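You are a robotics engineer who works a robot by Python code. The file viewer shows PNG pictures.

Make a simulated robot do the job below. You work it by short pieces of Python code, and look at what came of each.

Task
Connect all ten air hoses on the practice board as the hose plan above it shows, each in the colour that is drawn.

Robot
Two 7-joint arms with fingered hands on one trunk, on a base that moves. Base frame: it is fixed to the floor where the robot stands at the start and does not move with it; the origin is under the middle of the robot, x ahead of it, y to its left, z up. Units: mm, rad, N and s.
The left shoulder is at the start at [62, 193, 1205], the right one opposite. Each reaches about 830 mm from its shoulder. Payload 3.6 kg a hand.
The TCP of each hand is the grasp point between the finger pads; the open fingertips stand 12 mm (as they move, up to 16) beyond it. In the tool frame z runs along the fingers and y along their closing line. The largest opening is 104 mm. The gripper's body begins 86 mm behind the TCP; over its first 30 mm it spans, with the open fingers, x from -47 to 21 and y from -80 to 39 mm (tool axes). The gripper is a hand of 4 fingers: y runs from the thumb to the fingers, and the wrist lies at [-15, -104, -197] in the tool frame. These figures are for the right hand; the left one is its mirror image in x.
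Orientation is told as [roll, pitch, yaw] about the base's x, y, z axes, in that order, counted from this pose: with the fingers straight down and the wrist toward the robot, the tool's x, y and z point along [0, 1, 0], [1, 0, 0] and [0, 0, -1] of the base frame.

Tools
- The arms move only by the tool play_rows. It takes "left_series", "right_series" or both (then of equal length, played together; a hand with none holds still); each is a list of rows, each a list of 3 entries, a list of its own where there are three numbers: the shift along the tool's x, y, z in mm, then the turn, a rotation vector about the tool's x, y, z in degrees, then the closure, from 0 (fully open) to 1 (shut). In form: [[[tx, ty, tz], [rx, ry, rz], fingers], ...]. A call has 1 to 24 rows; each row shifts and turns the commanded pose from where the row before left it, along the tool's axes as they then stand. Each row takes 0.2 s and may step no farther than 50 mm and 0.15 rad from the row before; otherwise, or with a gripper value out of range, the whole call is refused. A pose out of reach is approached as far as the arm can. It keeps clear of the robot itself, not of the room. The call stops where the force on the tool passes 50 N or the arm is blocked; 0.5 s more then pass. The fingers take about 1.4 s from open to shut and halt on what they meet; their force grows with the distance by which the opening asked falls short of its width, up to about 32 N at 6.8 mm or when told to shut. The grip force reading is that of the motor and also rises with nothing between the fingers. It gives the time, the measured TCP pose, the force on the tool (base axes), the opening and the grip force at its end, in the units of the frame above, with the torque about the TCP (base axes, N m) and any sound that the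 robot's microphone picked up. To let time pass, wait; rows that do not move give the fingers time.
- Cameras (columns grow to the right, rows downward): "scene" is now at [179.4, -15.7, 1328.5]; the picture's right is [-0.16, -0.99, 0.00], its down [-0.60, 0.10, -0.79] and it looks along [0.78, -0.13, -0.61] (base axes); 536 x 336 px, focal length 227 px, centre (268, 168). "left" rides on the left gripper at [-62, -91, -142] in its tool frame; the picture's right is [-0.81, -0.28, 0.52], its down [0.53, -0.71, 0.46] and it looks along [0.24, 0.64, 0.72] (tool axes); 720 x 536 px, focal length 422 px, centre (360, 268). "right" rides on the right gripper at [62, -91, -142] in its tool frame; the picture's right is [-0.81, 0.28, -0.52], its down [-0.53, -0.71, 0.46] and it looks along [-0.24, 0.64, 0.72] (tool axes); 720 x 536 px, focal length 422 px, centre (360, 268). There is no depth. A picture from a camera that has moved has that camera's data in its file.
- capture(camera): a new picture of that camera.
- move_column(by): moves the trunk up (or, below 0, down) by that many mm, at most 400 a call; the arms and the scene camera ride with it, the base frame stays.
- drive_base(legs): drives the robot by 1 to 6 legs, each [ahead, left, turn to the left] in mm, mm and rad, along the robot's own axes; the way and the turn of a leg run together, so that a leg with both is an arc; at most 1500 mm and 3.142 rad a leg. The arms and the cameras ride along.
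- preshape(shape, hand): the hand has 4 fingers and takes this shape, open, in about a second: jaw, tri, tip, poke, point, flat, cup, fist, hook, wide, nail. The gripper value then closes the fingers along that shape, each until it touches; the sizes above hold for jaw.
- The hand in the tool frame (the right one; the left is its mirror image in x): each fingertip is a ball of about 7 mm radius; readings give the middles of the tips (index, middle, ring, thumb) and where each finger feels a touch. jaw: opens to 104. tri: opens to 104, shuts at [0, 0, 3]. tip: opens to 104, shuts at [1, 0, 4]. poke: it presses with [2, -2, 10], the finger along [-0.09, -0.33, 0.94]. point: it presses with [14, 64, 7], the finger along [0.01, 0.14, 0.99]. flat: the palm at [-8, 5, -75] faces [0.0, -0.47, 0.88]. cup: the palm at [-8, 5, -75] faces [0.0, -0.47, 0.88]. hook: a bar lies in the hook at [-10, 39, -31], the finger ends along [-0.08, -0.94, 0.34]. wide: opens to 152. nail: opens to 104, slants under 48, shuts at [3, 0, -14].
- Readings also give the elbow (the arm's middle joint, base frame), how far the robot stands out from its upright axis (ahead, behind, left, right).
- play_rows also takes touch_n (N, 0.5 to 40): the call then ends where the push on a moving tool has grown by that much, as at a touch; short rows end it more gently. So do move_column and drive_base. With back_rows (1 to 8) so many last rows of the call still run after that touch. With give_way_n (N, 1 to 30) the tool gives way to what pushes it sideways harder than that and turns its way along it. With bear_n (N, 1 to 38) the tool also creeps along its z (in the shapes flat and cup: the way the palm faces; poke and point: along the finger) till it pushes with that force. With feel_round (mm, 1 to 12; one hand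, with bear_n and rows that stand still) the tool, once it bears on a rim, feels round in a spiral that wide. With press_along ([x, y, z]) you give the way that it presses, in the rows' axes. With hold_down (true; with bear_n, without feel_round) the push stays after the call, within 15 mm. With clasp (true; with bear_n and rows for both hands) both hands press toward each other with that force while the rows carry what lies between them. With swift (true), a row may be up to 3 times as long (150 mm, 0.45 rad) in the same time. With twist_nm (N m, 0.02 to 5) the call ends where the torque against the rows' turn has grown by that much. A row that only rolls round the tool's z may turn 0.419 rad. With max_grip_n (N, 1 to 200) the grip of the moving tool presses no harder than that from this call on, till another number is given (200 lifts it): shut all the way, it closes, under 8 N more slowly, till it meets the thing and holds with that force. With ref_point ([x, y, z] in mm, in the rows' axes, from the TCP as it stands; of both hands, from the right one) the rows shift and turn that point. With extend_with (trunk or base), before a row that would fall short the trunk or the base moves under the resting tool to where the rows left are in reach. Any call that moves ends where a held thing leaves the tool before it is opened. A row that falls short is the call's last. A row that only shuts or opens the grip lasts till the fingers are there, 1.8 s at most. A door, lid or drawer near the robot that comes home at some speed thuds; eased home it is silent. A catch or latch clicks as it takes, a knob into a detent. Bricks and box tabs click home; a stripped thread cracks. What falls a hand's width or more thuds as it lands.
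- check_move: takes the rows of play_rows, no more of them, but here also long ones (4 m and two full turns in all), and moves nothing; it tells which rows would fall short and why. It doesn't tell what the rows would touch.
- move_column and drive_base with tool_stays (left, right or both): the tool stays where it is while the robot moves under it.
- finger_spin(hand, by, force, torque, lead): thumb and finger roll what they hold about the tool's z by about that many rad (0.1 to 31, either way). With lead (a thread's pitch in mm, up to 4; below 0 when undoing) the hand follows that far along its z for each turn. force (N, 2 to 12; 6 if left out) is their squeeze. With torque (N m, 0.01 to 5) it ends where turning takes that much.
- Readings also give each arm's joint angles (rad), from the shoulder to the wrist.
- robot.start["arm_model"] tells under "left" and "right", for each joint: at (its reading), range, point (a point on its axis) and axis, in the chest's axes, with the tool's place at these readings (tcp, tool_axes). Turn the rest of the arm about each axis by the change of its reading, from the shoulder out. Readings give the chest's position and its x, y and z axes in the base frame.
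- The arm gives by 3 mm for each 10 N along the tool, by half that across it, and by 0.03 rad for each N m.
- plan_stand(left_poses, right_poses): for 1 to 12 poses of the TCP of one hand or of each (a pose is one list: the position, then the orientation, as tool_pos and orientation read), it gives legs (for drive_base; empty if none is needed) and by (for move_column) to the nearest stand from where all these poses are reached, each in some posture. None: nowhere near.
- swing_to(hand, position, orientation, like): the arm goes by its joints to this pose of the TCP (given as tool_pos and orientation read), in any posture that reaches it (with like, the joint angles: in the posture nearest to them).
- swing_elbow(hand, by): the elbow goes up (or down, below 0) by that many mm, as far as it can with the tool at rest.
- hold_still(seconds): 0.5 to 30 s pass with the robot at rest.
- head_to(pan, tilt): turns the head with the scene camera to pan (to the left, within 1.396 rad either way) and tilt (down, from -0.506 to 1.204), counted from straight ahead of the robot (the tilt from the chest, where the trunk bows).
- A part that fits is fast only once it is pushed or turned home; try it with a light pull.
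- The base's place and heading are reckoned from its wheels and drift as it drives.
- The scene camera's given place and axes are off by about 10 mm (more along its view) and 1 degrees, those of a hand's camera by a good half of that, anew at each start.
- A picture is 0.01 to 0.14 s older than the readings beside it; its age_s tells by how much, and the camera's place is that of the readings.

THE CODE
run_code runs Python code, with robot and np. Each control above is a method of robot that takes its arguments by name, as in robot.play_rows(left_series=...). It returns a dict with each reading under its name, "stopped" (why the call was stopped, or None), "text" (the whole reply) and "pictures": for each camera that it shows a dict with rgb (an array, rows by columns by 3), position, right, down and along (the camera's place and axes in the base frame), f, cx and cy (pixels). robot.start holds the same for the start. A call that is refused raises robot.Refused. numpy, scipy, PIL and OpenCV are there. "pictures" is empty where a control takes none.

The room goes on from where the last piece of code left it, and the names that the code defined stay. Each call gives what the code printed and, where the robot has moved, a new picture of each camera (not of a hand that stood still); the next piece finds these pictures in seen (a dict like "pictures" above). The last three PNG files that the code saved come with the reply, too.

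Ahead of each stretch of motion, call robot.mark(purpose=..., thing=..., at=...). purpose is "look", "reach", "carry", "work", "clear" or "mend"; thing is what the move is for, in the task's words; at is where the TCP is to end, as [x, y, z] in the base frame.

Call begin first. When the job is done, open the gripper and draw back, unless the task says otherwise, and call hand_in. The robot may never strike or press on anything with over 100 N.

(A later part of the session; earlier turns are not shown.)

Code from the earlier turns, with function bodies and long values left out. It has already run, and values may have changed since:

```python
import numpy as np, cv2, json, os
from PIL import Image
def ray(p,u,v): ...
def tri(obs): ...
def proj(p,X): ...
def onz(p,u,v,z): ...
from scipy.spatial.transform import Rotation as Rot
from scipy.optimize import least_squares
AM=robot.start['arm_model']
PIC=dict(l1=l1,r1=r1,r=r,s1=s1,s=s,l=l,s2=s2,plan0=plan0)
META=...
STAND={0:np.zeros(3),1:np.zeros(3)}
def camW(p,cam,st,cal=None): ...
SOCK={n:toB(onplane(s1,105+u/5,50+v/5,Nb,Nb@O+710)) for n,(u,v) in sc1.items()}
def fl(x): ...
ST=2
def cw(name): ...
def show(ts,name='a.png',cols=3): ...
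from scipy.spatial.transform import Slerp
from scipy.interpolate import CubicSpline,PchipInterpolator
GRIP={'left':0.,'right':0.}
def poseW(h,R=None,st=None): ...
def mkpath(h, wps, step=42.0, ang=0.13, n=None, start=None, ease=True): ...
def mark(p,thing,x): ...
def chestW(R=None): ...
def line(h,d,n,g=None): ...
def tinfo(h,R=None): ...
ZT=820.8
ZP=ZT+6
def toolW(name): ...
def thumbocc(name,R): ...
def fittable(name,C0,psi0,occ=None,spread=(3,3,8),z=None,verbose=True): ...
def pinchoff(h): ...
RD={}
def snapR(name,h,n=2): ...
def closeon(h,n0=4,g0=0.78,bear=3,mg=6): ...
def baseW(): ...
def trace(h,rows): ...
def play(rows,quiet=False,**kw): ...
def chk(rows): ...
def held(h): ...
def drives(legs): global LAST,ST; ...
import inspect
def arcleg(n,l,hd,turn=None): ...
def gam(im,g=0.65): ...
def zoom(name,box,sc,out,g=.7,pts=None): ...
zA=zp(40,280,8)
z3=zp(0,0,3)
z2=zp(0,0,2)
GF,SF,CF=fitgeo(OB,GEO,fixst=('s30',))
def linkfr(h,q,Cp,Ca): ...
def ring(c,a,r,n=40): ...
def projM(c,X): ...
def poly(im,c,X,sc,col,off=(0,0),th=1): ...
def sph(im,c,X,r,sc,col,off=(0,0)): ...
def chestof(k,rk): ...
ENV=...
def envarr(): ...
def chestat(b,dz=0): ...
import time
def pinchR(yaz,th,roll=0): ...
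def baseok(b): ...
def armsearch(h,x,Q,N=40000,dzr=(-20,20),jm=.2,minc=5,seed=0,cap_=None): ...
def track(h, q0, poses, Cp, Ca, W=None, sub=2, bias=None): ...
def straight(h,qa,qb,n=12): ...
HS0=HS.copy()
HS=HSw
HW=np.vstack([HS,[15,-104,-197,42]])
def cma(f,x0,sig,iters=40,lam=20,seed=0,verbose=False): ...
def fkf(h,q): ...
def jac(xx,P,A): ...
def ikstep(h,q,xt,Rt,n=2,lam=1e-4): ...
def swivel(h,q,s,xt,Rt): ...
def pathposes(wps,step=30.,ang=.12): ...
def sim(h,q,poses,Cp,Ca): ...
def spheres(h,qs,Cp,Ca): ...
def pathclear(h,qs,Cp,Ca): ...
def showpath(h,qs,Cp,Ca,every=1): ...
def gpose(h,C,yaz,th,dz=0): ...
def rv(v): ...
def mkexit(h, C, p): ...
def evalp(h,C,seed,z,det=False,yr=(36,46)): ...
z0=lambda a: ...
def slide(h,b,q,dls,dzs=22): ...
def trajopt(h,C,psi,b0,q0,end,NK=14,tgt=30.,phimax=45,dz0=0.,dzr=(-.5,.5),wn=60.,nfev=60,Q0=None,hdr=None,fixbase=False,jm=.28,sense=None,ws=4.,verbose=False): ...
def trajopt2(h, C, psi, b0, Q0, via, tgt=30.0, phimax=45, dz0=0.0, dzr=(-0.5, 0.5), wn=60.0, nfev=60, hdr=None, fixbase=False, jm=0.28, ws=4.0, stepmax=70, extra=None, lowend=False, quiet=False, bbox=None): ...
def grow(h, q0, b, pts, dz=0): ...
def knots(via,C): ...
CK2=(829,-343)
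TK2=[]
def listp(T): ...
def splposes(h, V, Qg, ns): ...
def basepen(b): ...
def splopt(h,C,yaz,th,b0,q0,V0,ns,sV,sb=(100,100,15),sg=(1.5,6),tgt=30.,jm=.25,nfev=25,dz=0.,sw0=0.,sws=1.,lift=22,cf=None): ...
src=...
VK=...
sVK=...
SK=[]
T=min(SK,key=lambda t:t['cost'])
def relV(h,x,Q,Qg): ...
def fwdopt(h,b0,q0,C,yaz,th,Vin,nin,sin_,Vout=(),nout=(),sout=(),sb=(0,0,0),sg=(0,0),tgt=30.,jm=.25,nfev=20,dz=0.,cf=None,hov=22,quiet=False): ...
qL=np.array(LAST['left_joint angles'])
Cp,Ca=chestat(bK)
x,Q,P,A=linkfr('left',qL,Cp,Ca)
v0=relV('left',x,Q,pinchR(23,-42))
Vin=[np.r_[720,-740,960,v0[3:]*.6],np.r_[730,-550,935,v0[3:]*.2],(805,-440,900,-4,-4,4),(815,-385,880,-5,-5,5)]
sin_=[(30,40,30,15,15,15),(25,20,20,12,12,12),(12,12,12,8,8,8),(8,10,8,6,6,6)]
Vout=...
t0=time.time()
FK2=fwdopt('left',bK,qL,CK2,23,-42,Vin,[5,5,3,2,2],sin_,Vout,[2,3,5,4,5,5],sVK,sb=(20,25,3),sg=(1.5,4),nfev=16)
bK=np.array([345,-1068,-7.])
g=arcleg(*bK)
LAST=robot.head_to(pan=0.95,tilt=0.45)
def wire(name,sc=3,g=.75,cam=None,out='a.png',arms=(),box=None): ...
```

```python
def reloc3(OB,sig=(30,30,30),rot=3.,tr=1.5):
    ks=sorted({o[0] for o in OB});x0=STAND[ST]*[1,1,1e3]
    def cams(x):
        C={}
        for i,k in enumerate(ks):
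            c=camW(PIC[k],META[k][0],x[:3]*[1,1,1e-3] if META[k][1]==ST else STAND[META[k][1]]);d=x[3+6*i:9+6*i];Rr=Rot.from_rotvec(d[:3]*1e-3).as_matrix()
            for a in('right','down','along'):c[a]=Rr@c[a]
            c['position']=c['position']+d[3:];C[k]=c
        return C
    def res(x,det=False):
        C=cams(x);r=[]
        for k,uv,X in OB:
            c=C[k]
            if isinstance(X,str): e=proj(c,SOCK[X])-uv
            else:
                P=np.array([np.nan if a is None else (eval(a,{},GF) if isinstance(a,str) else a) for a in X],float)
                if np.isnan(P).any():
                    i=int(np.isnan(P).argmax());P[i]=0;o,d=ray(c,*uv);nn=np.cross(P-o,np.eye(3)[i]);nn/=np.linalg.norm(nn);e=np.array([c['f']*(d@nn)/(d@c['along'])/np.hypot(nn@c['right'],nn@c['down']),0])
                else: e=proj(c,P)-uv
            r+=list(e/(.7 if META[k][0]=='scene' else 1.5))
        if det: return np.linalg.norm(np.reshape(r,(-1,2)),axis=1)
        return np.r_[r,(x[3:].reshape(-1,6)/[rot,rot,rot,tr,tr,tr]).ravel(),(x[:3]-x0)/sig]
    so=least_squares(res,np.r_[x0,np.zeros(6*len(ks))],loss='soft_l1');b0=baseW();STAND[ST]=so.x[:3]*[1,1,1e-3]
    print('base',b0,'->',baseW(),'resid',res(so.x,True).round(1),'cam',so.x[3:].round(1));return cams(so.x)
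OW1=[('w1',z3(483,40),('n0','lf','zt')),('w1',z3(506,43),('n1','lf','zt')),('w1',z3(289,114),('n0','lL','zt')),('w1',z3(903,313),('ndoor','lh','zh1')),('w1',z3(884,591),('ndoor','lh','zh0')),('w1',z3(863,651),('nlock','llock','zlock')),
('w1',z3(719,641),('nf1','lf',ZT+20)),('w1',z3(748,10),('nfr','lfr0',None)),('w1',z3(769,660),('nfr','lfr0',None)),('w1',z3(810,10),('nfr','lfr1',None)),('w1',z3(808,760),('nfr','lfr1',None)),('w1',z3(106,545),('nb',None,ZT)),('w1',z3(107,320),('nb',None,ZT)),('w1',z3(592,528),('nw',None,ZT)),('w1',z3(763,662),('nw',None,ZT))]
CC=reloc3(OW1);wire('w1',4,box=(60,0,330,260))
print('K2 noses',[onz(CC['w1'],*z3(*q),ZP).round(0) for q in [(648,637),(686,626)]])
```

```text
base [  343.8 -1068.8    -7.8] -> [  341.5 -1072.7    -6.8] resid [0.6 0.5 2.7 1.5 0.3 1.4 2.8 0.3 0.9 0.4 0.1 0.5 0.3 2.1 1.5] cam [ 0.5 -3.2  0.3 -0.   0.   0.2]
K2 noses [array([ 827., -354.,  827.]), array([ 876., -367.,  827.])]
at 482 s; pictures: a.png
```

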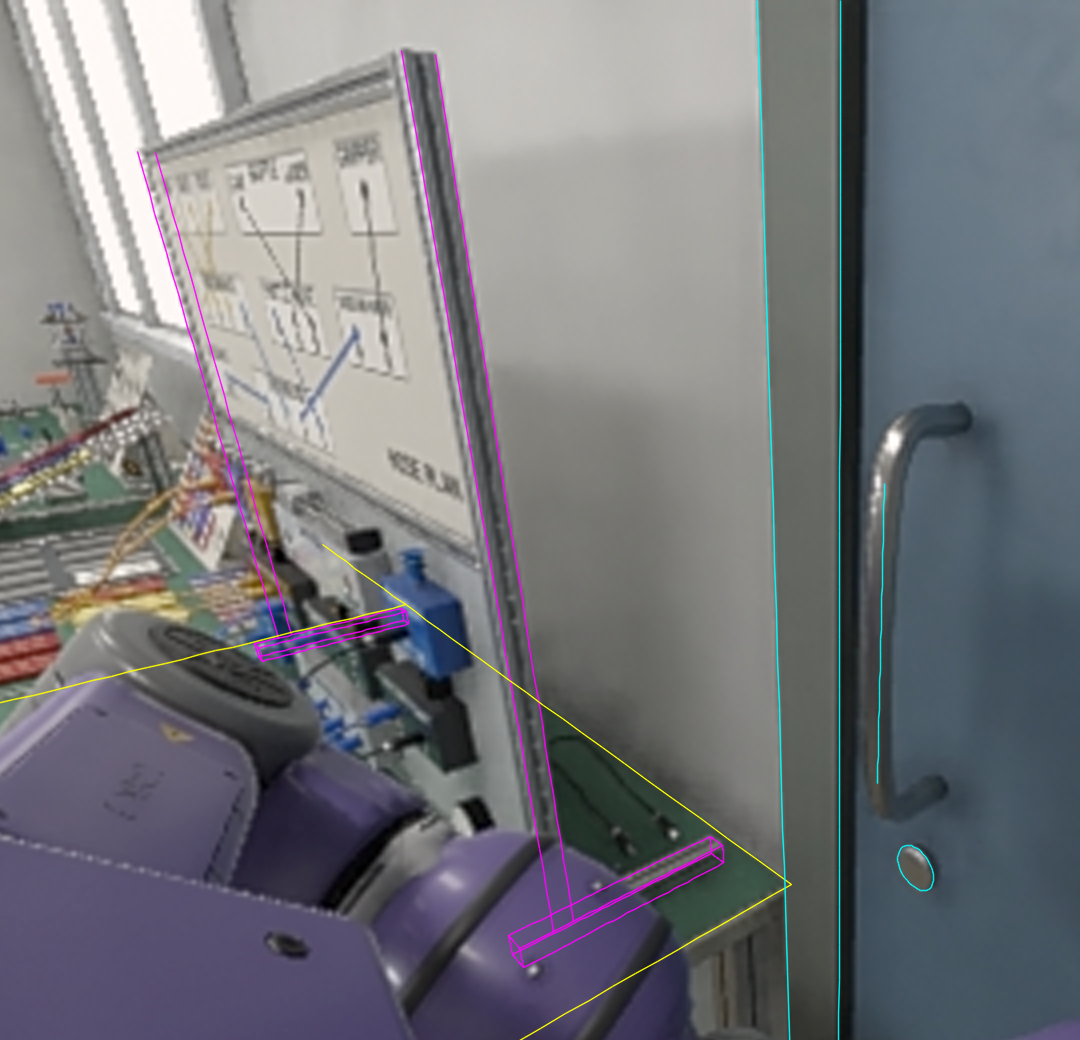

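```python
def densify(ps,step=36.,ang=.11,ease=True):
    P=np.array([p[0] for p in ps]);Rr=Rot.from_matrix([p[1] for p in ps]);seg=np.maximum(np.maximum(np.linalg.norm(np.diff(P,axis=0),axis=1)/step,(Rr[:-1].inv()*Rr[1:]).magnitude()/ang),1e-4)
    T=np.r_[0,np.cumsum(seg)];m=int(np.ceil(T[-1]))+(1 if ease and T[-1]>1.5 else 0);w=np.ones(m)
    if ease and m>2: w[0]=w[-1]=.5
    tt=np.clip(np.cumsum(w)/w.sum()*T[-1],0,T[-1]);return list(zip(PchipInterpolator(T,P)(tt),Slerp(T,Rr)(tt).as_matrix()))
def torows(h,ps,g,start=None):
    x,Q=start or poseW(h);rows=[];gs=np.linspace(GRIP[h],g,len(ps)+1)[1:] if np.isscalar(g) else g
    for (p,R_),gg in zip(ps,gs):
        rows.append([fl(Q.T@(p-x)),fl(np.degrees(Rot.from_matrix(Q.T@R_).as_rotvec())),float(gg)]);x,Q=p,R_
    return rows
def predict(h,rows,every=3,R=None):
    R=R or LAST;Cp,Ca=chestW(R);q=np.array(R[h+'_joint angles']);x,Q,P,A=linkfr(h,q,Cp,Ca);x0,Q0=poseW(h,R);dQ=Q0.T@Q;d=x-x0
    qs,er=sim(h,q,[(p+d,R_@dQ) for p,R_ in trace(h,rows)],Cp,Ca)
    if every: showpath(h,qs,Cp-d,Ca,every)
    D,tb=pathclear(h,qs,Cp-d,Ca);rgq=np.array(AM[h]['range']);print('  least clearance',D[:,:,3:].min().round(1),'rail',D[:,:,1:3].min().round(1),'bench',D[:,:,0].min().round(1),'joint margin',np.minimum(qs-rgq[:,0],rgq[:,1]-qs).min().round(2),'err',round(er,1));return qs
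def now(h,qp=None):
    Cp,Ca=chestW();q=np.array(LAST[h+'_joint angles']);showpath(h,[q],Cp,Ca)
    if qp is not None: print('  joints - predicted',(q-qp).round(2),'elbow off',np.linalg.norm(fkf(h,q)[2][3]-fkf(h,qp)[2][3]).round(1))
cf=chestW();qL=np.array(LAST['left_joint angles'])
Vin=FK2['Vi'][1:5].copy();Vin[0,0]=748;Vin[1,0]=752;sin2=np.array(sin_)*.4
FK=fwdopt('left',baseW(),qL,CK2,23,-42,Vin,[5,5,3,2,2],sin2,cf=cf,nfev=6)
ps=densify([poseW('left')]+FK['ps'][1:13]);rows=torows('left',ps,.70);print(len(rows));qp=predict('left',rows)
if 'every row' in chk({'left':rows}):
    play({'left':rows});now('left',qp[-1]);snapR('w3','scene',3);snapR('w4','left',4);wire('w3',arms=['left']);wire('w4',2,out='b.png',g=.6)
```

```text
cost 229 min clear 17.7 rail 18.4 base [  342. -1073.    -7.] yaz,th 23 -42 qg [ 1.2   1.2  -1.25  0.72  0.58 -0.58  0.54] qE [ 1.2   1.2  -1.25  0.72  0.58 -0.58  0.54] margin 0.21
15
0 tcp [ 805. -904.  932.] elb [ 496. -586. 1168.] q [ 1.27  1.5  -1.65  2.19 -1.47 -0.59  2.55] rpip/door 57 mpip/door 66 idip/door 67 tb 356.4
3 tcp [ 778. -806.  913.] elb [ 448. -577. 1212.] q [ 1.22  1.71 -1.69  2.28 -1.16 -0.65  2.26] rpip/door 83 idip/door 86 ipip/door 87 tb 288.1
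6 tcp [ 765. -708.  906.] elb [ 421. -578. 1242.] q [ 1.19  1.84 -1.66  2.29 -0.8  -0.69  2.01] rpip/handle 41 rkn/handle 45 mpip/handle 50 tb 205.8
9 tcp [ 764. -614.  907.] elb [ 418. -580. 1256.] q [ 1.14  1.88 -1.53  2.21 -0.36 -0.75  1.75] back1/handle 50 ikn/handle 51 ipip/handle 58 tb 139.1
12 tcp [ 770. -512.  907.] elb [ 433. -579. 1249.] q [ 1.09  1.83 -1.39  1.99  0.02 -0.82  1.53] ipip/frame 49 idip/frame 59 mpip/frame 64 tb 85.1
14 tcp [ 793. -465.  897.] elb [ 456. -578. 1223.] q [ 1.08  1.72 -1.32  1.77  0.15 -0.82  1.4 ] back1/frame 48 tip_j/board 52 rtip/board 53 tb 68.6
  least clearance 40.7 rail 72.5 bench 99.0 joint margin 0.22 err 3.0
check: every row is in reach
left fingertips at the last pose, as now bent (base frame): [[732.0, -563.0, 911.0], [702.0, -563.0, 940.0], [698.0, -551.0, 953.0], [697.0, -553.0, 904.0]]
  left ends at [ 793. -465.  897.] max n tcp 805 cam 732 min z 897
left t 485.8 tcp [ 792.8 -463.9  897.4] yaw/pitch [-50.3 -56.1] F [-0.   1.3  0.1] w 31.8 gf 0.1 stop None
    left joints allow a turn about the tool's z of: [0.524, -3.142]
    stops so far: 1, the hardest at 57 N
0 tcp [ 793. -463.  895.] elb [ 457. -577. 1222.] q [ 1.07  1.71 -1.3   1.76  0.16 -0.82  1.39] back1/frame 48 tip_j/board 51 rtip/board 53 tb 67.2
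  joints - predicted [-0.01 -0.01  0.01 -0.01  0.01  0.   -0.01] elbow off 2.8
at 486 s; pictures: scene, left, a.png, b.png
```

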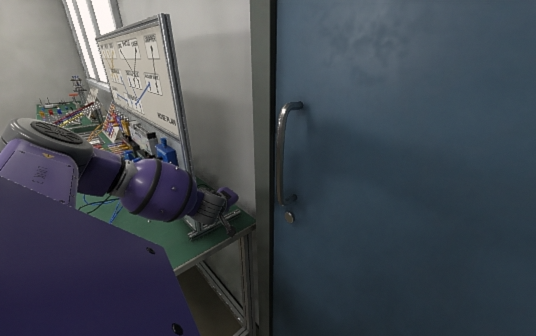

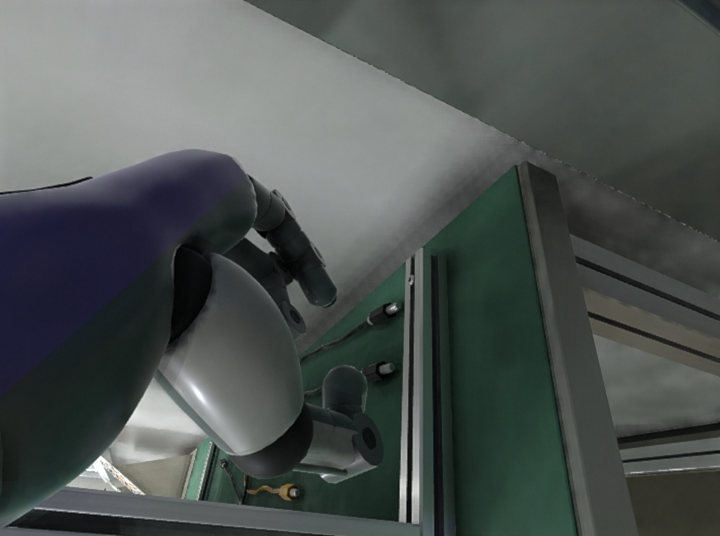

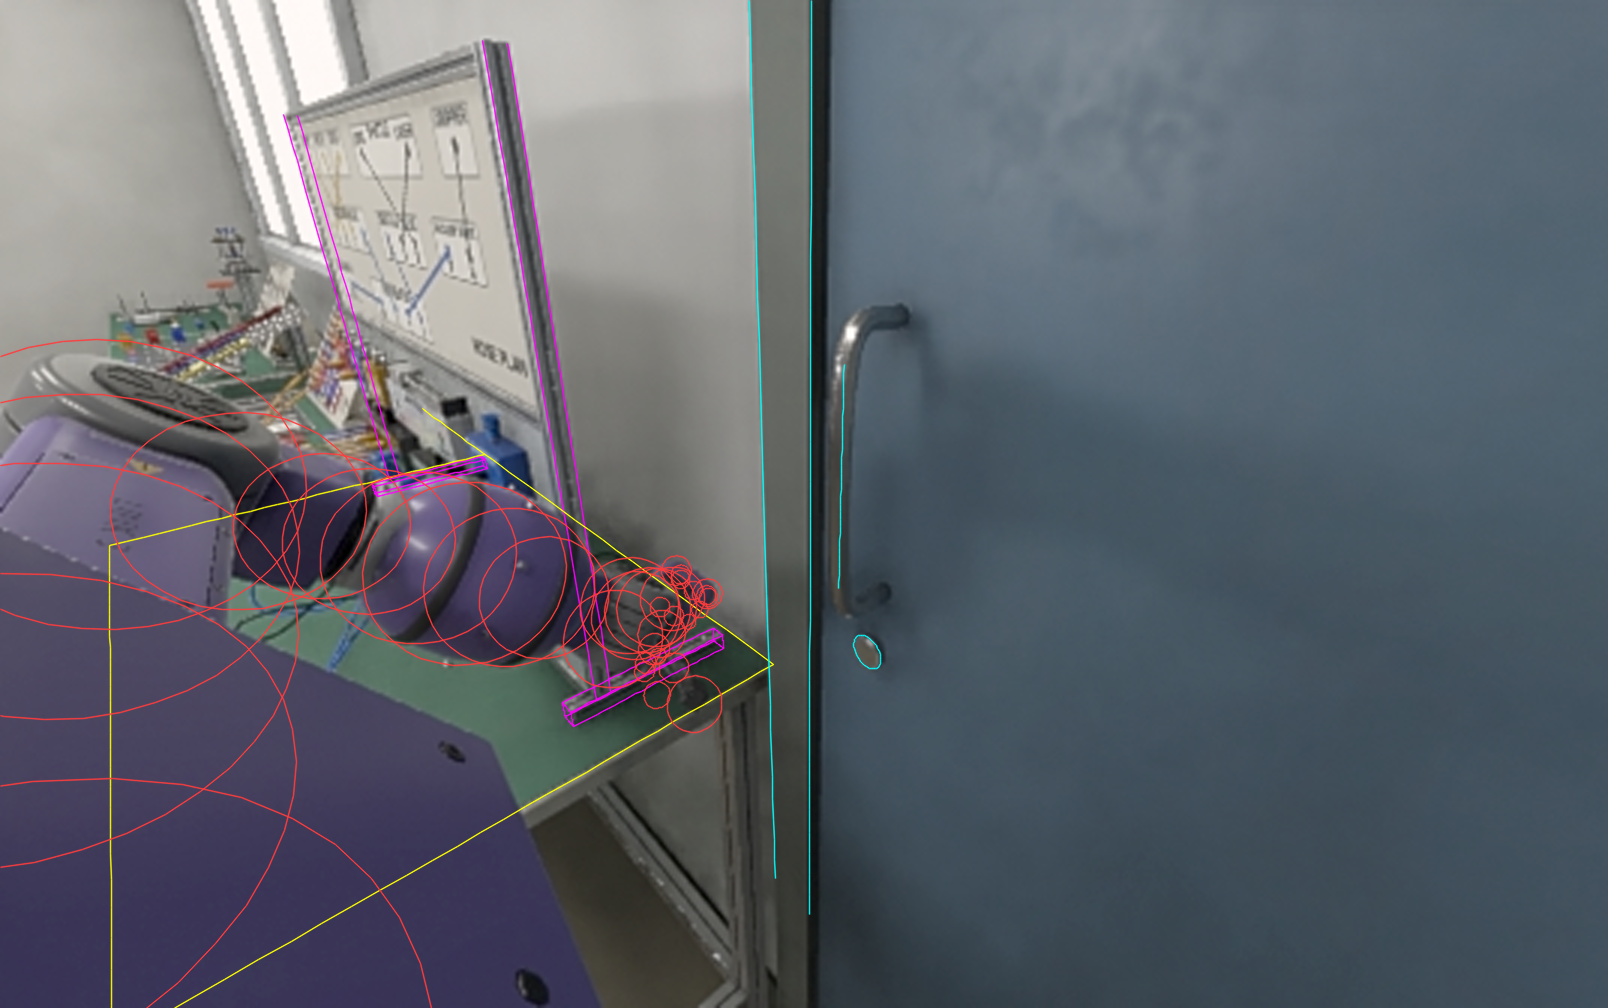

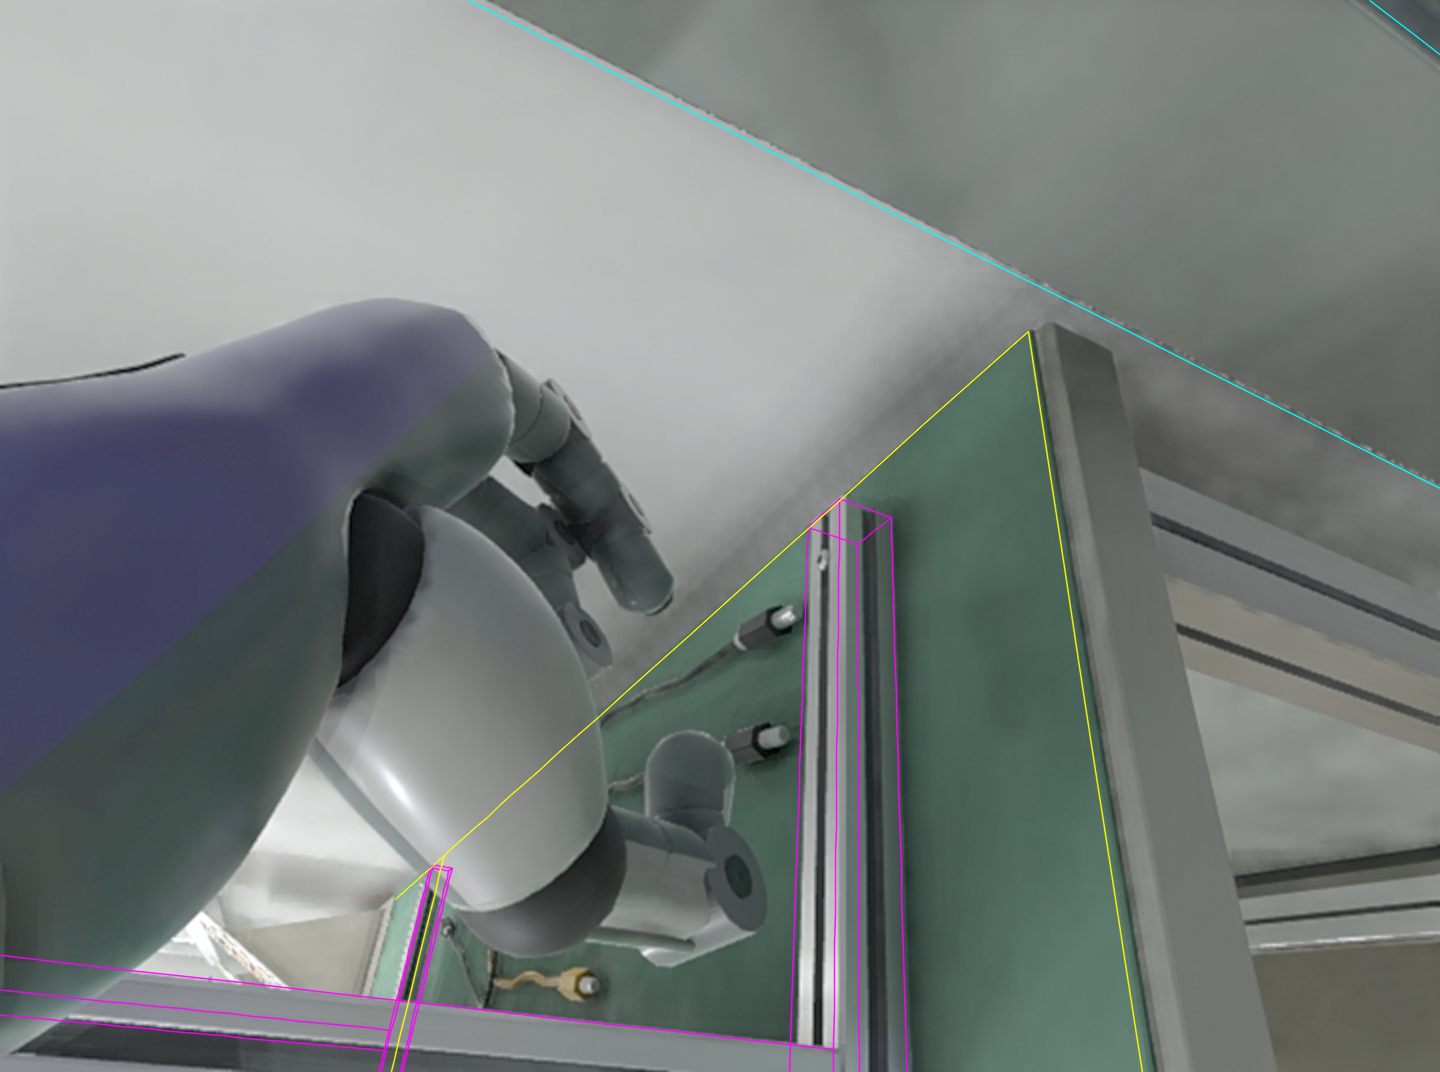

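```python
occ=thumbocc('w4',RD['w4'])
fa=fittable('w4',np.array([829,-343,ZP]),-96,occ,spread=(3,5,6));fb=fittable('w4',np.array([875,-348,ZP]),-96,occ,spread=(3,5,6));fy=fittable('w4',np.array([800,-168,ZP]),-90,occ,spread=(3,8,6))
show([fa['img'],fb['img'],fy['img']]);zoom('w4',(190,280,430,520),6,'b.png',g=.55)
c=cw('w4');print('Y nose tip',tri([(c,)+z2(591,985),(CF['v14'],)+zA(780,614)]),onz(c,*z2(591,985),ZP),'K3b',onz(c,*z2(446,930),ZP))
```

```text
w4 plug [ 828.9 -348.4  826.8] psi -98.1 spin -3 score [-204, -204, -204, -204, -203]
w4 plug [ 874.  -354.8  826.8] psi -100.4 spin 8 score [-248, -234, -223, -223, -223]
w4 plug [ 814.9 -167.3  826.8] psi -78.1 spin 25 score [-109, -104, 22, 22, 22]
Y nose tip (array([  676.1 , -1396.22,  1203.49]), [1.0, 1.0]) [ 754.95 -198.04  826.8 ] K3b [815.49 270.78 826.8 ]
at 486 s; pictures: a.png, b.png
```

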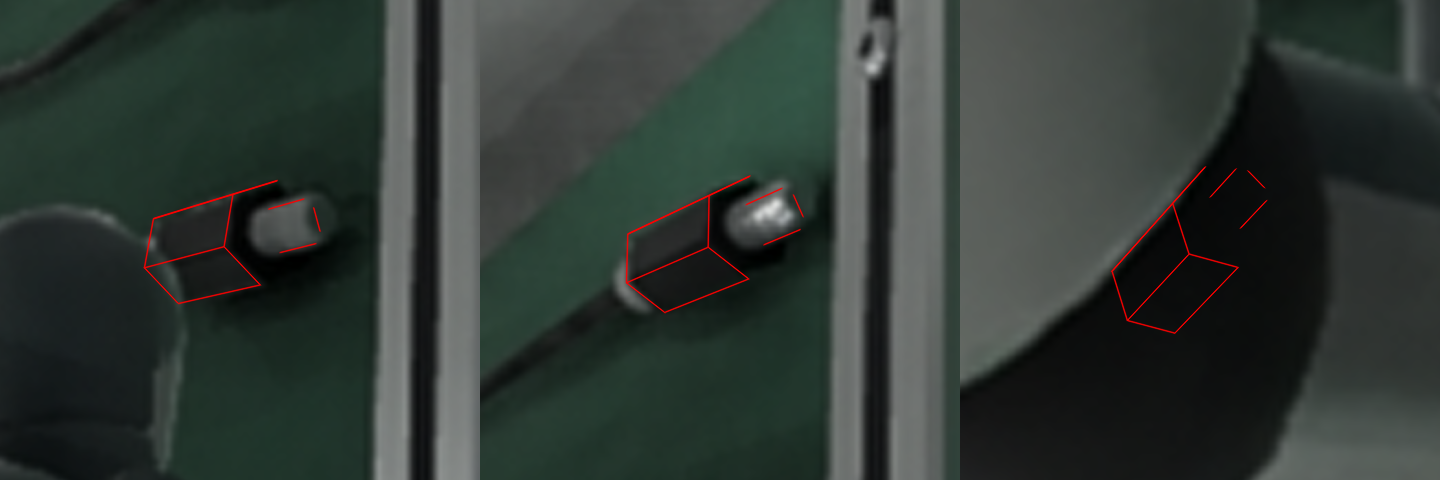

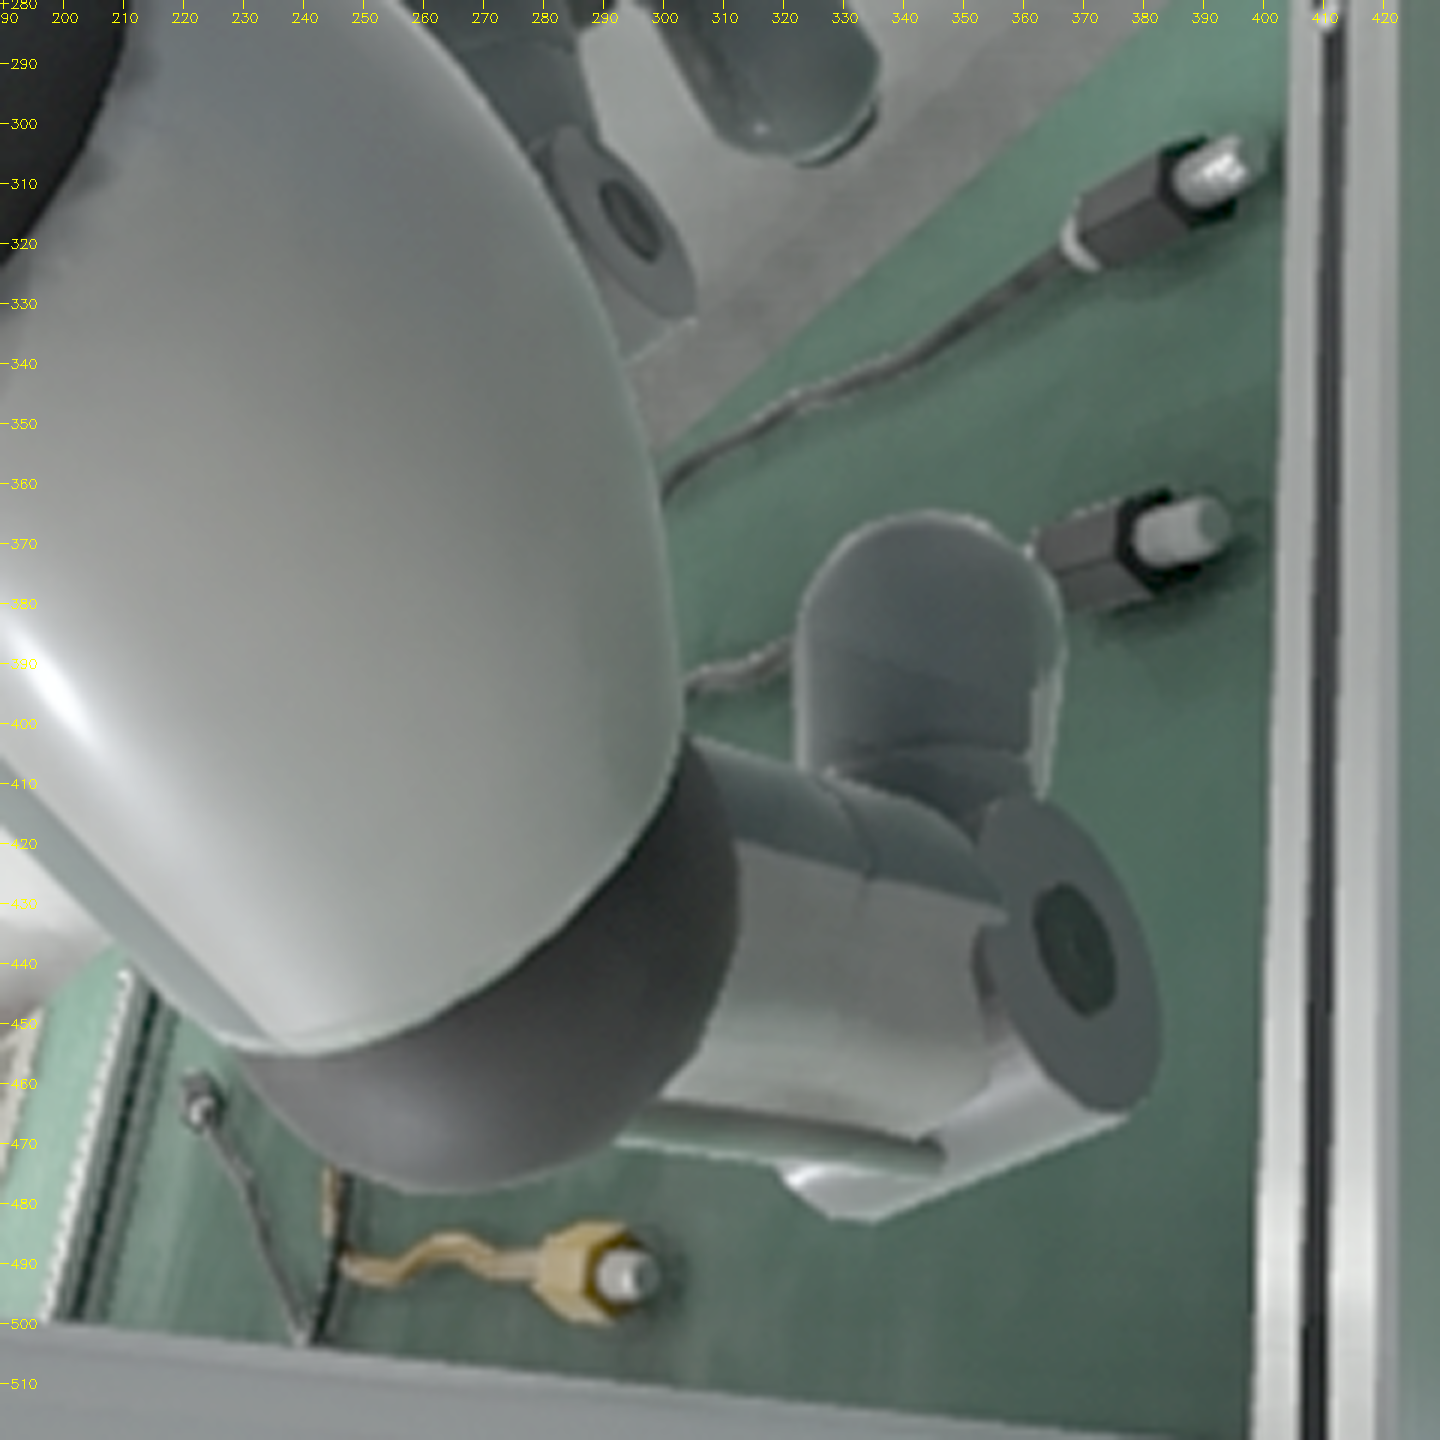

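```python
def setopen(w):
    global HS,HW
    HS=HS0.copy();d=(w-22)/2;HS[0,1]+=d;HS[1,1]+=d*.9;HS[2,1]+=d*.65;HS[11,1]-=d;HS[12,1]-=d*.9;HS[13,1]-=d*.65;HW=np.vstack([HS,[15,-104,-197,42]])
setopen(31)
CK2=(828.6,-350.);cf=chestW();qL=np.array(LAST['left_joint angles'])
FK=fwdopt('left',baseW(),qL,CK2,20,-42,[(808,-435,899,-4,-13,0),(818,-388,880,-3,-8,4)],[2,2,2],[(6,6,6,5,5,5),(5,6,5,4,4,4)],sg=(.7,3),cf=cf,nfev=10,hov=18)
showpath('left',FK['qs'],*cf)
ps=densify([poseW('left')]+FK['ps'][1:FK['kg']],step=24,ang=.08);rows=torows('left',ps,.71);print(len(rows));qp=predict('left',rows,0)
if 'every row' in chk({'left':rows}):
    play({'left':rows});now('left',qp[-1]);snapR('w5','scene',3);snapR('w6','left',4);wire('w5',5,arms=['left'],box=(100,100,300,270))
    ft=fittable('w6',fa['C'],fa['psi'],thumbocc('w6',RD['w6']),spread=(3,3,4));show([ft['img']],'b.png');wire('w6',2,out='c.png',g=.6)
```

```text
cost 68 min clear 19.8 rail 14.8 base [  342. -1073.    -7.] yaz,th 20 -42 qg [ 1.16  1.23 -1.24  0.79  0.54 -0.57  0.58] qE [ 1.16  1.23 -1.24  0.79  0.54 -0.57  0.58] margin 0.75
0 tcp [ 793. -463.  896.] elb [ 457. -577. 1222.] q [ 1.07  1.71 -1.3   1.76  0.16 -0.82  1.39] back1/frame 48 tip_j/board 51 rtip/board 53 tb 67.9
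1 tcp [ 804. -444.  893.] elb [ 467. -578. 1209.] q [ 1.07  1.66 -1.27  1.66  0.23 -0.81  1.3 ] tip_j/board 39 back1/frame 46 tmid/board 47 tb 65.7
2 tcp [ 811. -424.  887.] elb [ 477. -580. 1197.] q [ 1.08  1.6  -1.25  1.54  0.3  -0.79  1.2 ] tip_j/board 30 tmid/board 36 ipip/wall 42 tb 61.4
3 tcp [ 813. -400.  879.] elb [ 488. -583. 1183.] q [ 1.09  1.55 -1.23  1.41  0.37 -0.77  1.09] tip_j/board 27 tmid/board 29 tip_j/footR 34 tb 54.5
4 tcp [ 816. -377.  868.] elb [ 502. -588. 1166.] q [ 1.11  1.47 -1.22  1.25  0.44 -0.74  0.96] tip_j/footR 24 ttip/footR 28 palm2/board 29 tb 44.9
5 tcp [ 821. -353.  854.] elb [ 523. -598. 1145.] q [ 1.15  1.37 -1.22  1.04  0.51 -0.68  0.72] ipip/wall 25 tip_j/footR 25 link6/board 26 tb 34.0
6 tcp [ 825. -339.  838.] elb [ 542. -609. 1126.] q [ 1.18  1.28 -1.23  0.86  0.56 -0.61  0.56] ipip/wall 19 ikn/wall 25 back1/wall 25 tb 19.9
7 tcp [ 826. -339.  820.] elb [ 549. -616. 1114.] q [ 1.16  1.23 -1.24  0.79  0.54 -0.57  0.58] tmcp/footR 14 ipip/wall 19 tmid/footR 19 tb 1.8
8
  least clearance 19.8 rail 23.7 bench 68.9 joint margin 0.8 err 1.6
check: every row is in reach
left fingertips at the last pose, as now bent (base frame): [[838.0, -482.0, 847.0], [809.0, -491.0, 878.0], [807.0, -482.0, 895.0], [793.0, -471.0, 847.0]]
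  left ends at [ 826. -339.  838.] max n tcp 826 cam 797 min z 838
left t 487.8 tcp [ 827.4 -336.9  837.4] yaw/pitch [-68.8 -70.5] F [-0.2 -0.5  0.2] w 31.0 gf 0.1 stop None
    left joints allow a turn about the tool's z of: [0.175, -1.047]
    stops so far: 1, the hardest at 57 N
0 tcp [ 827. -337.  837.] elb [ 543. -611. 1123.] q [ 1.17  1.27 -1.22  0.85  0.55 -0.61  0.56] ipip/wall 18 ikn/wall 23 back1/wall 24 tb 18.5
  joints - predicted [-0.01 -0.    0.03 -0.   -0.01 -0.    0.  ] elbow off 1.2
w6 plug [ 827.5 -352.9  826.8] psi -97.4 spin -2 score [-448, -448, -448, -448, -447]
at 488 s; pictures: scene, left, a.png, b.png, c.png
```

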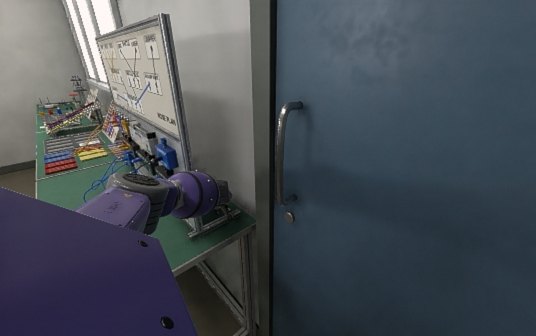

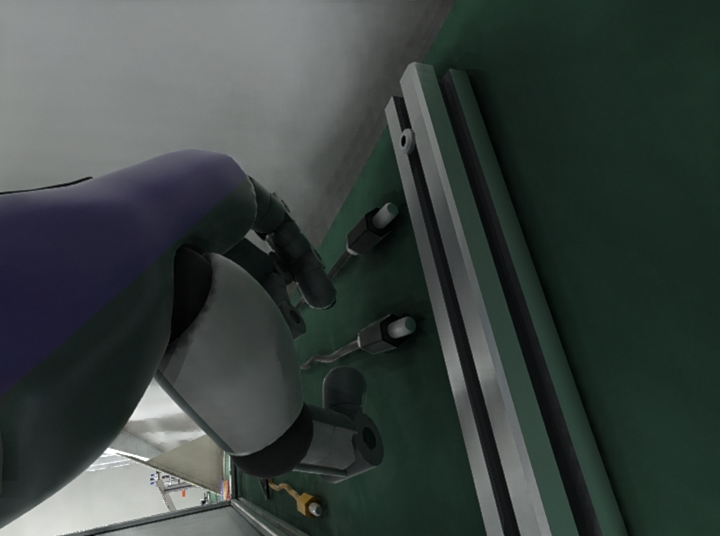

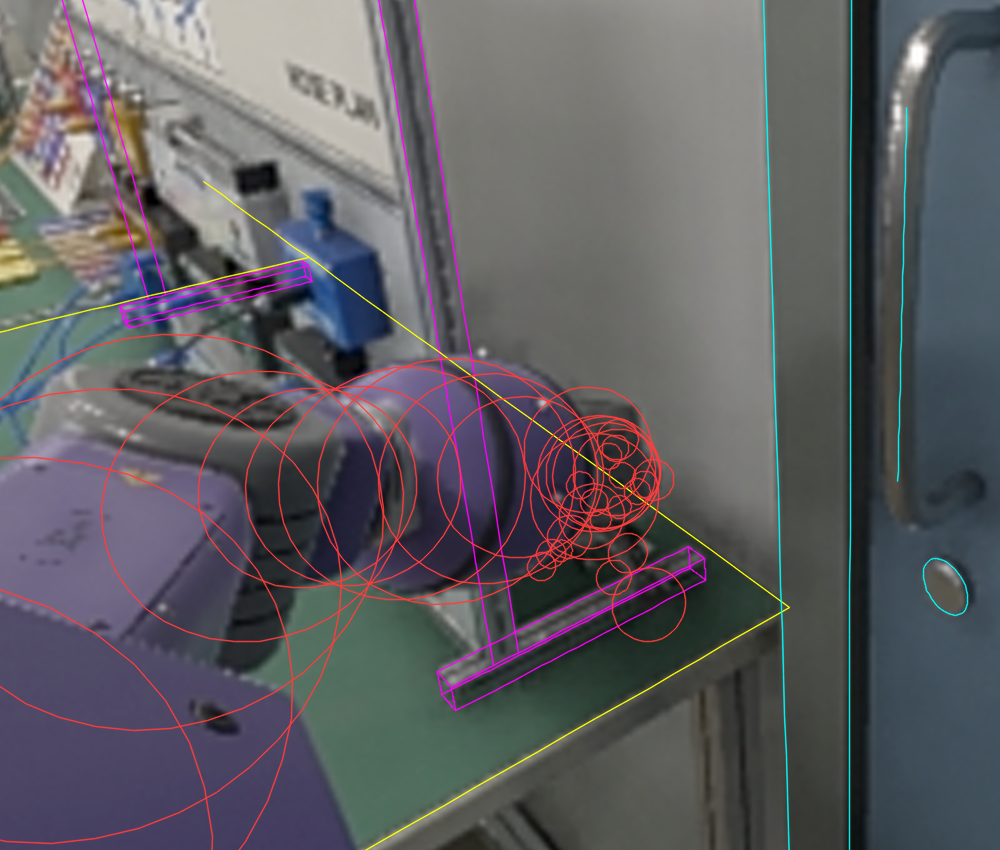

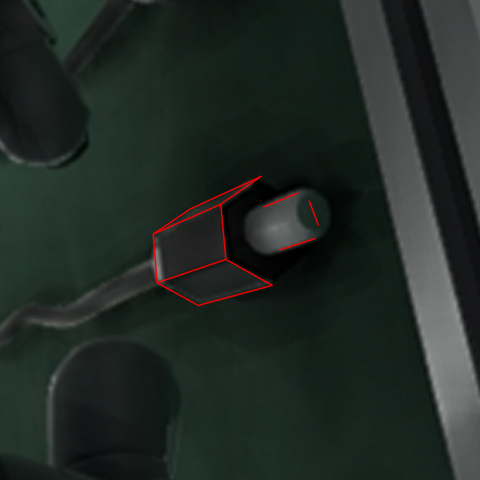

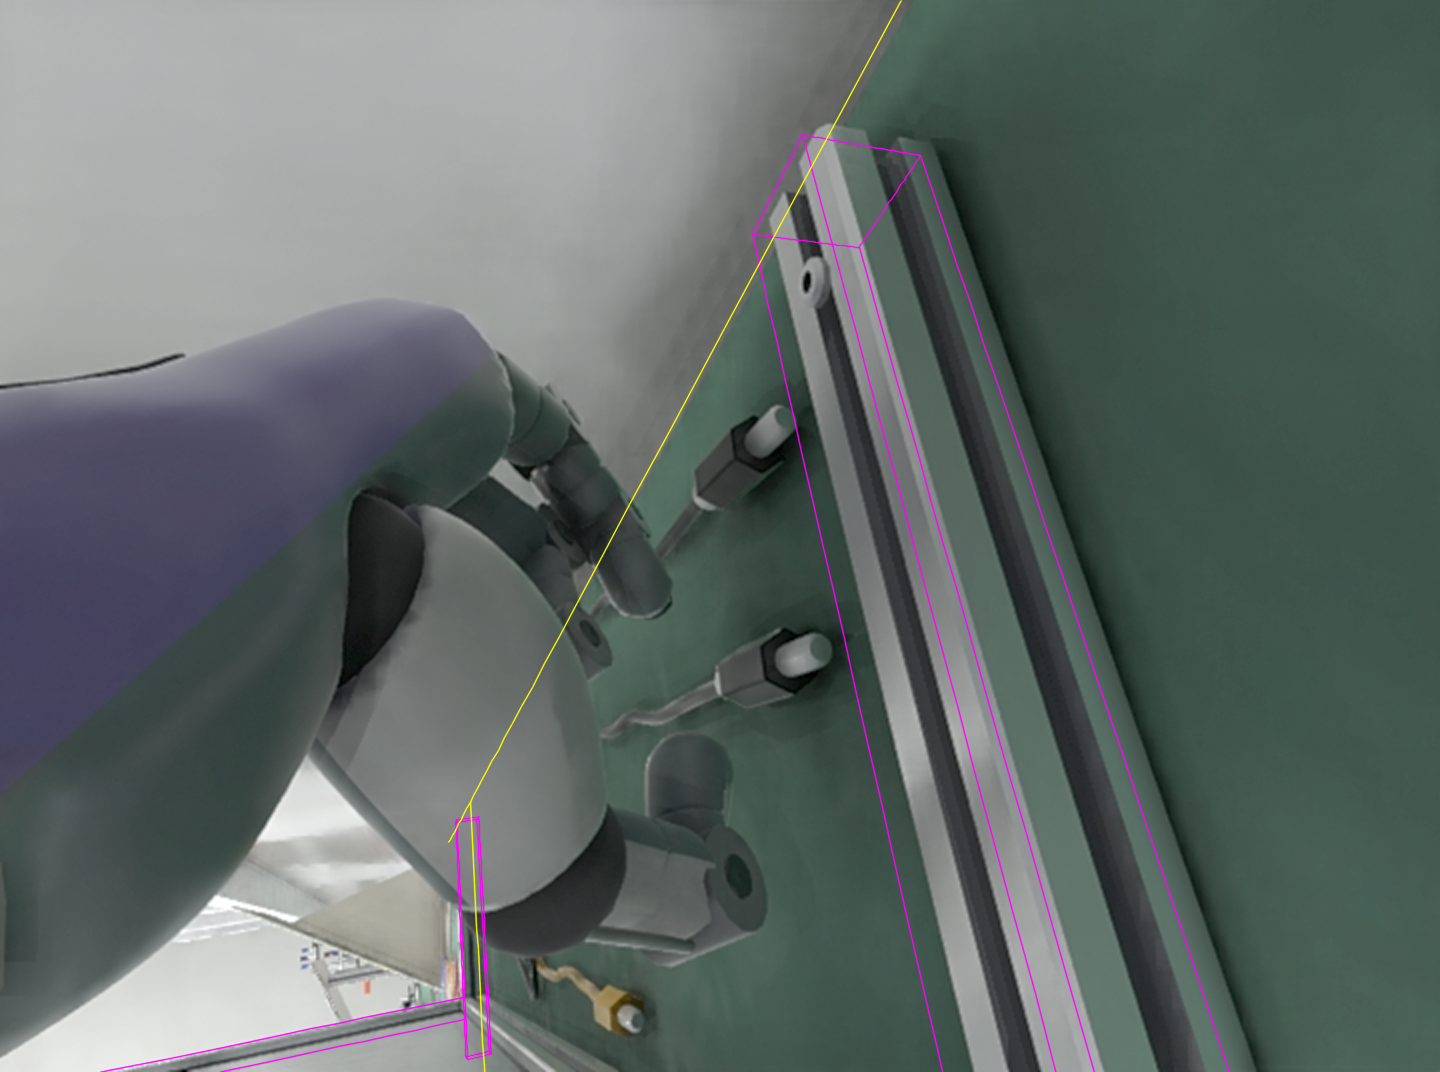

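```python
occ=thumbocc('w6',RD['w6'])
for dz in(-3,-2,-1,0,1):
    c=cw('w6');C0=onz(c,*proj(c,ft['C']),ZP+dz);f=fittable('w6',C0,ft['psi'],occ,spread=(.7,.7,2),z=ZP+dz)
for dz in(-2,0):
    c=cw('w4');C0=onz(c,*proj(c,fa['C']),ZP+dz);f=fittable('w4',C0,fa['psi'],thumbocc('w4',RD['w4']),spread=(.7,.7,2),z=ZP+dz)
print(tri([(cw('w6'),)+tuple(proj(cw('w6'),ft['C'])),(cw('w4'),)+tuple(proj(cw('w4'),fa['C']))]))
c4,c6=cw('w4'),cw('w6');print(c4['position'].round(1),c6['position'].round(1),'bolt',tri([(c4,)+z2(822,560),(c6,)+z2(808,283)]),'rail corner',tri([(c4,)+z2(892,517),(c6,)+z2(930,143)]))
print(toolW('w6')[0].round(1),poseW('left')[0].round(1),robot.capture(camera='left')['left_tool_pos'],LAST['left_tool_pos'],LAST['robot x, y, heading'],RD['w4']['robot x, y, heading'])
```

```text
w6 plug [ 828.5 -346.9  823.8] psi -95.7 spin -6 score [-420, -420, -419, -417, -407]
w6 plug [ 828.6 -348.1  824.8] psi -97.4 spin -3 score [-408, -408, -408, -408, -407]
w6 plug [ 828.1 -350.5  825.8] psi -97.4 spin -2 score [-439, -438, -438, -438, -436]
w6 plug [ 827.5 -352.9  826.8] psi -97.4 spin -2 score [-449, -449, -448, -448, -448]
w6 plug [ 827.1 -355.1  827.8] psi -97.0 spin -5 score [-451, -451, -451, -450, -450]
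w4 plug [ 830.2 -346.1  824.8] psi -98.6 spin -3 score [-211, -211, -211, -210, -210]
w4 plug [ 828.7 -350.2  826.8] psi -98.6 spin -3 score [-211, -210, -204, -204, -203]
(array([ 828.43, -349.6 ,  826.33]), [1.0, 1.0])
[ 727.  -621.7  960.4] [ 790.  -505.9  896.9] bolt (array([ 866.97, -421.07,  840.66]), [0.6, 0.6]) rail corner (array([ 880.9 , -436.34,  824.72]), [0.1, 0.1])
Traceback (most recent call last):
  File "code251", line 8, in <module>
    print(toolW('w6')[0].round(1),poseW('left')[0].round(1),robot.capture(camera='left')['left_tool_pos'],LAST['left_tool_pos'],LAST['robot x, y, heading'],RD['w4']['robot x, y, heading'])
                                                            ~~~~~~~~~~~~~~~~~~~~~~~~~~~~^^^^^^^^^^^^^^^^^
KeyError: 'left_tool_pos'
at 488 s; pictures: none, as the robot has not moved
```

```python
CK2=(827.8,-353.5);xg,Qg=gpose('left',CK2,20,-42,1.0)
rows=mkpath('left',[(xg,Qg,.71)],n=3,ease=False);qp=predict('left',rows,0)
play({'left':rows});closeon('left',4,.71,4,5);snapR('k3c','left',2)
play({'left':line('left',(-3,-2,24),3)});tinfo('left');snapR('k3l','left',2);print('held',held('left'),LAST.get('left_touch'))
show([cv2.resize(gam(PIC[k]['rgb'][230:470,240:480],.55),None,fx=3,fy=3,interpolation=cv2.INTER_CUBIC) for k in('k3c','k3l')])
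```

```text
least clearance 18.8 rail 14.2 bench 54.4 joint margin 0.8 err 0.0
left t 488.7 tcp [ 825.  -344.2  821.2] yaw/pitch [-70.3 -69.7] F [-0.3  0.6  0.6] w 30.8 gf 0.2 stop None
    left_touch: [[-7.5, 43.6, -19.1], -, -, -]
    left joints allow a turn about the tool's z of: [0.175, -1.047]
    stops so far: 1, the hardest at 57 N
left t 491.2 tcp [ 824.2 -344.   819.9] yaw/pitch [-70.5 -69.7] F [0.2 0.4 3.7] w 11.0 gf 4.1 stop None
    left_touch: [[-1.0, 5.5, -8.3], -, -, [-5.5, -8.6, -13.8]]
    left joints allow a turn about the tool's z of: [0.175, -0.873]
    stops so far: 1, the hardest at 57 N
  tips W [ 838.5 -350.3  829. ] [ 815.6 -360.9  829.2] tool [-2.0, 11.3, -14.0] [-3.5, -13.8, -15.6] M [-0.04  0.04 -0.02]
left t 492.2 tcp [ 819.9 -346.5  843.3] yaw/pitch [-70.5 -69.7] F [ 0.4  0.4 -0.3] w 6.6 gf 3.2 stop None
    left_touch: [[-5.0, 4.2, -9.3], -, -, [-5.1, -8.3, -9.2]]
    left joints allow a turn about the tool's z of: [0.175, -1.047]
    stops so far: 1, the hardest at 57 N
  tips W [ 832.5 -355.4  851.2] [ 811.4 -362.5  853.5] tool [-4.2, 8.8, -14.3] [-2.3, -13.5, -15.7] M [ 0.01 -0.   -0.01]
held True [[-5.0, 4.2, -9.3], None, None, [-5.1, -8.3, -9.2]]
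at 492 s; pictures: scene, left, a.png
```

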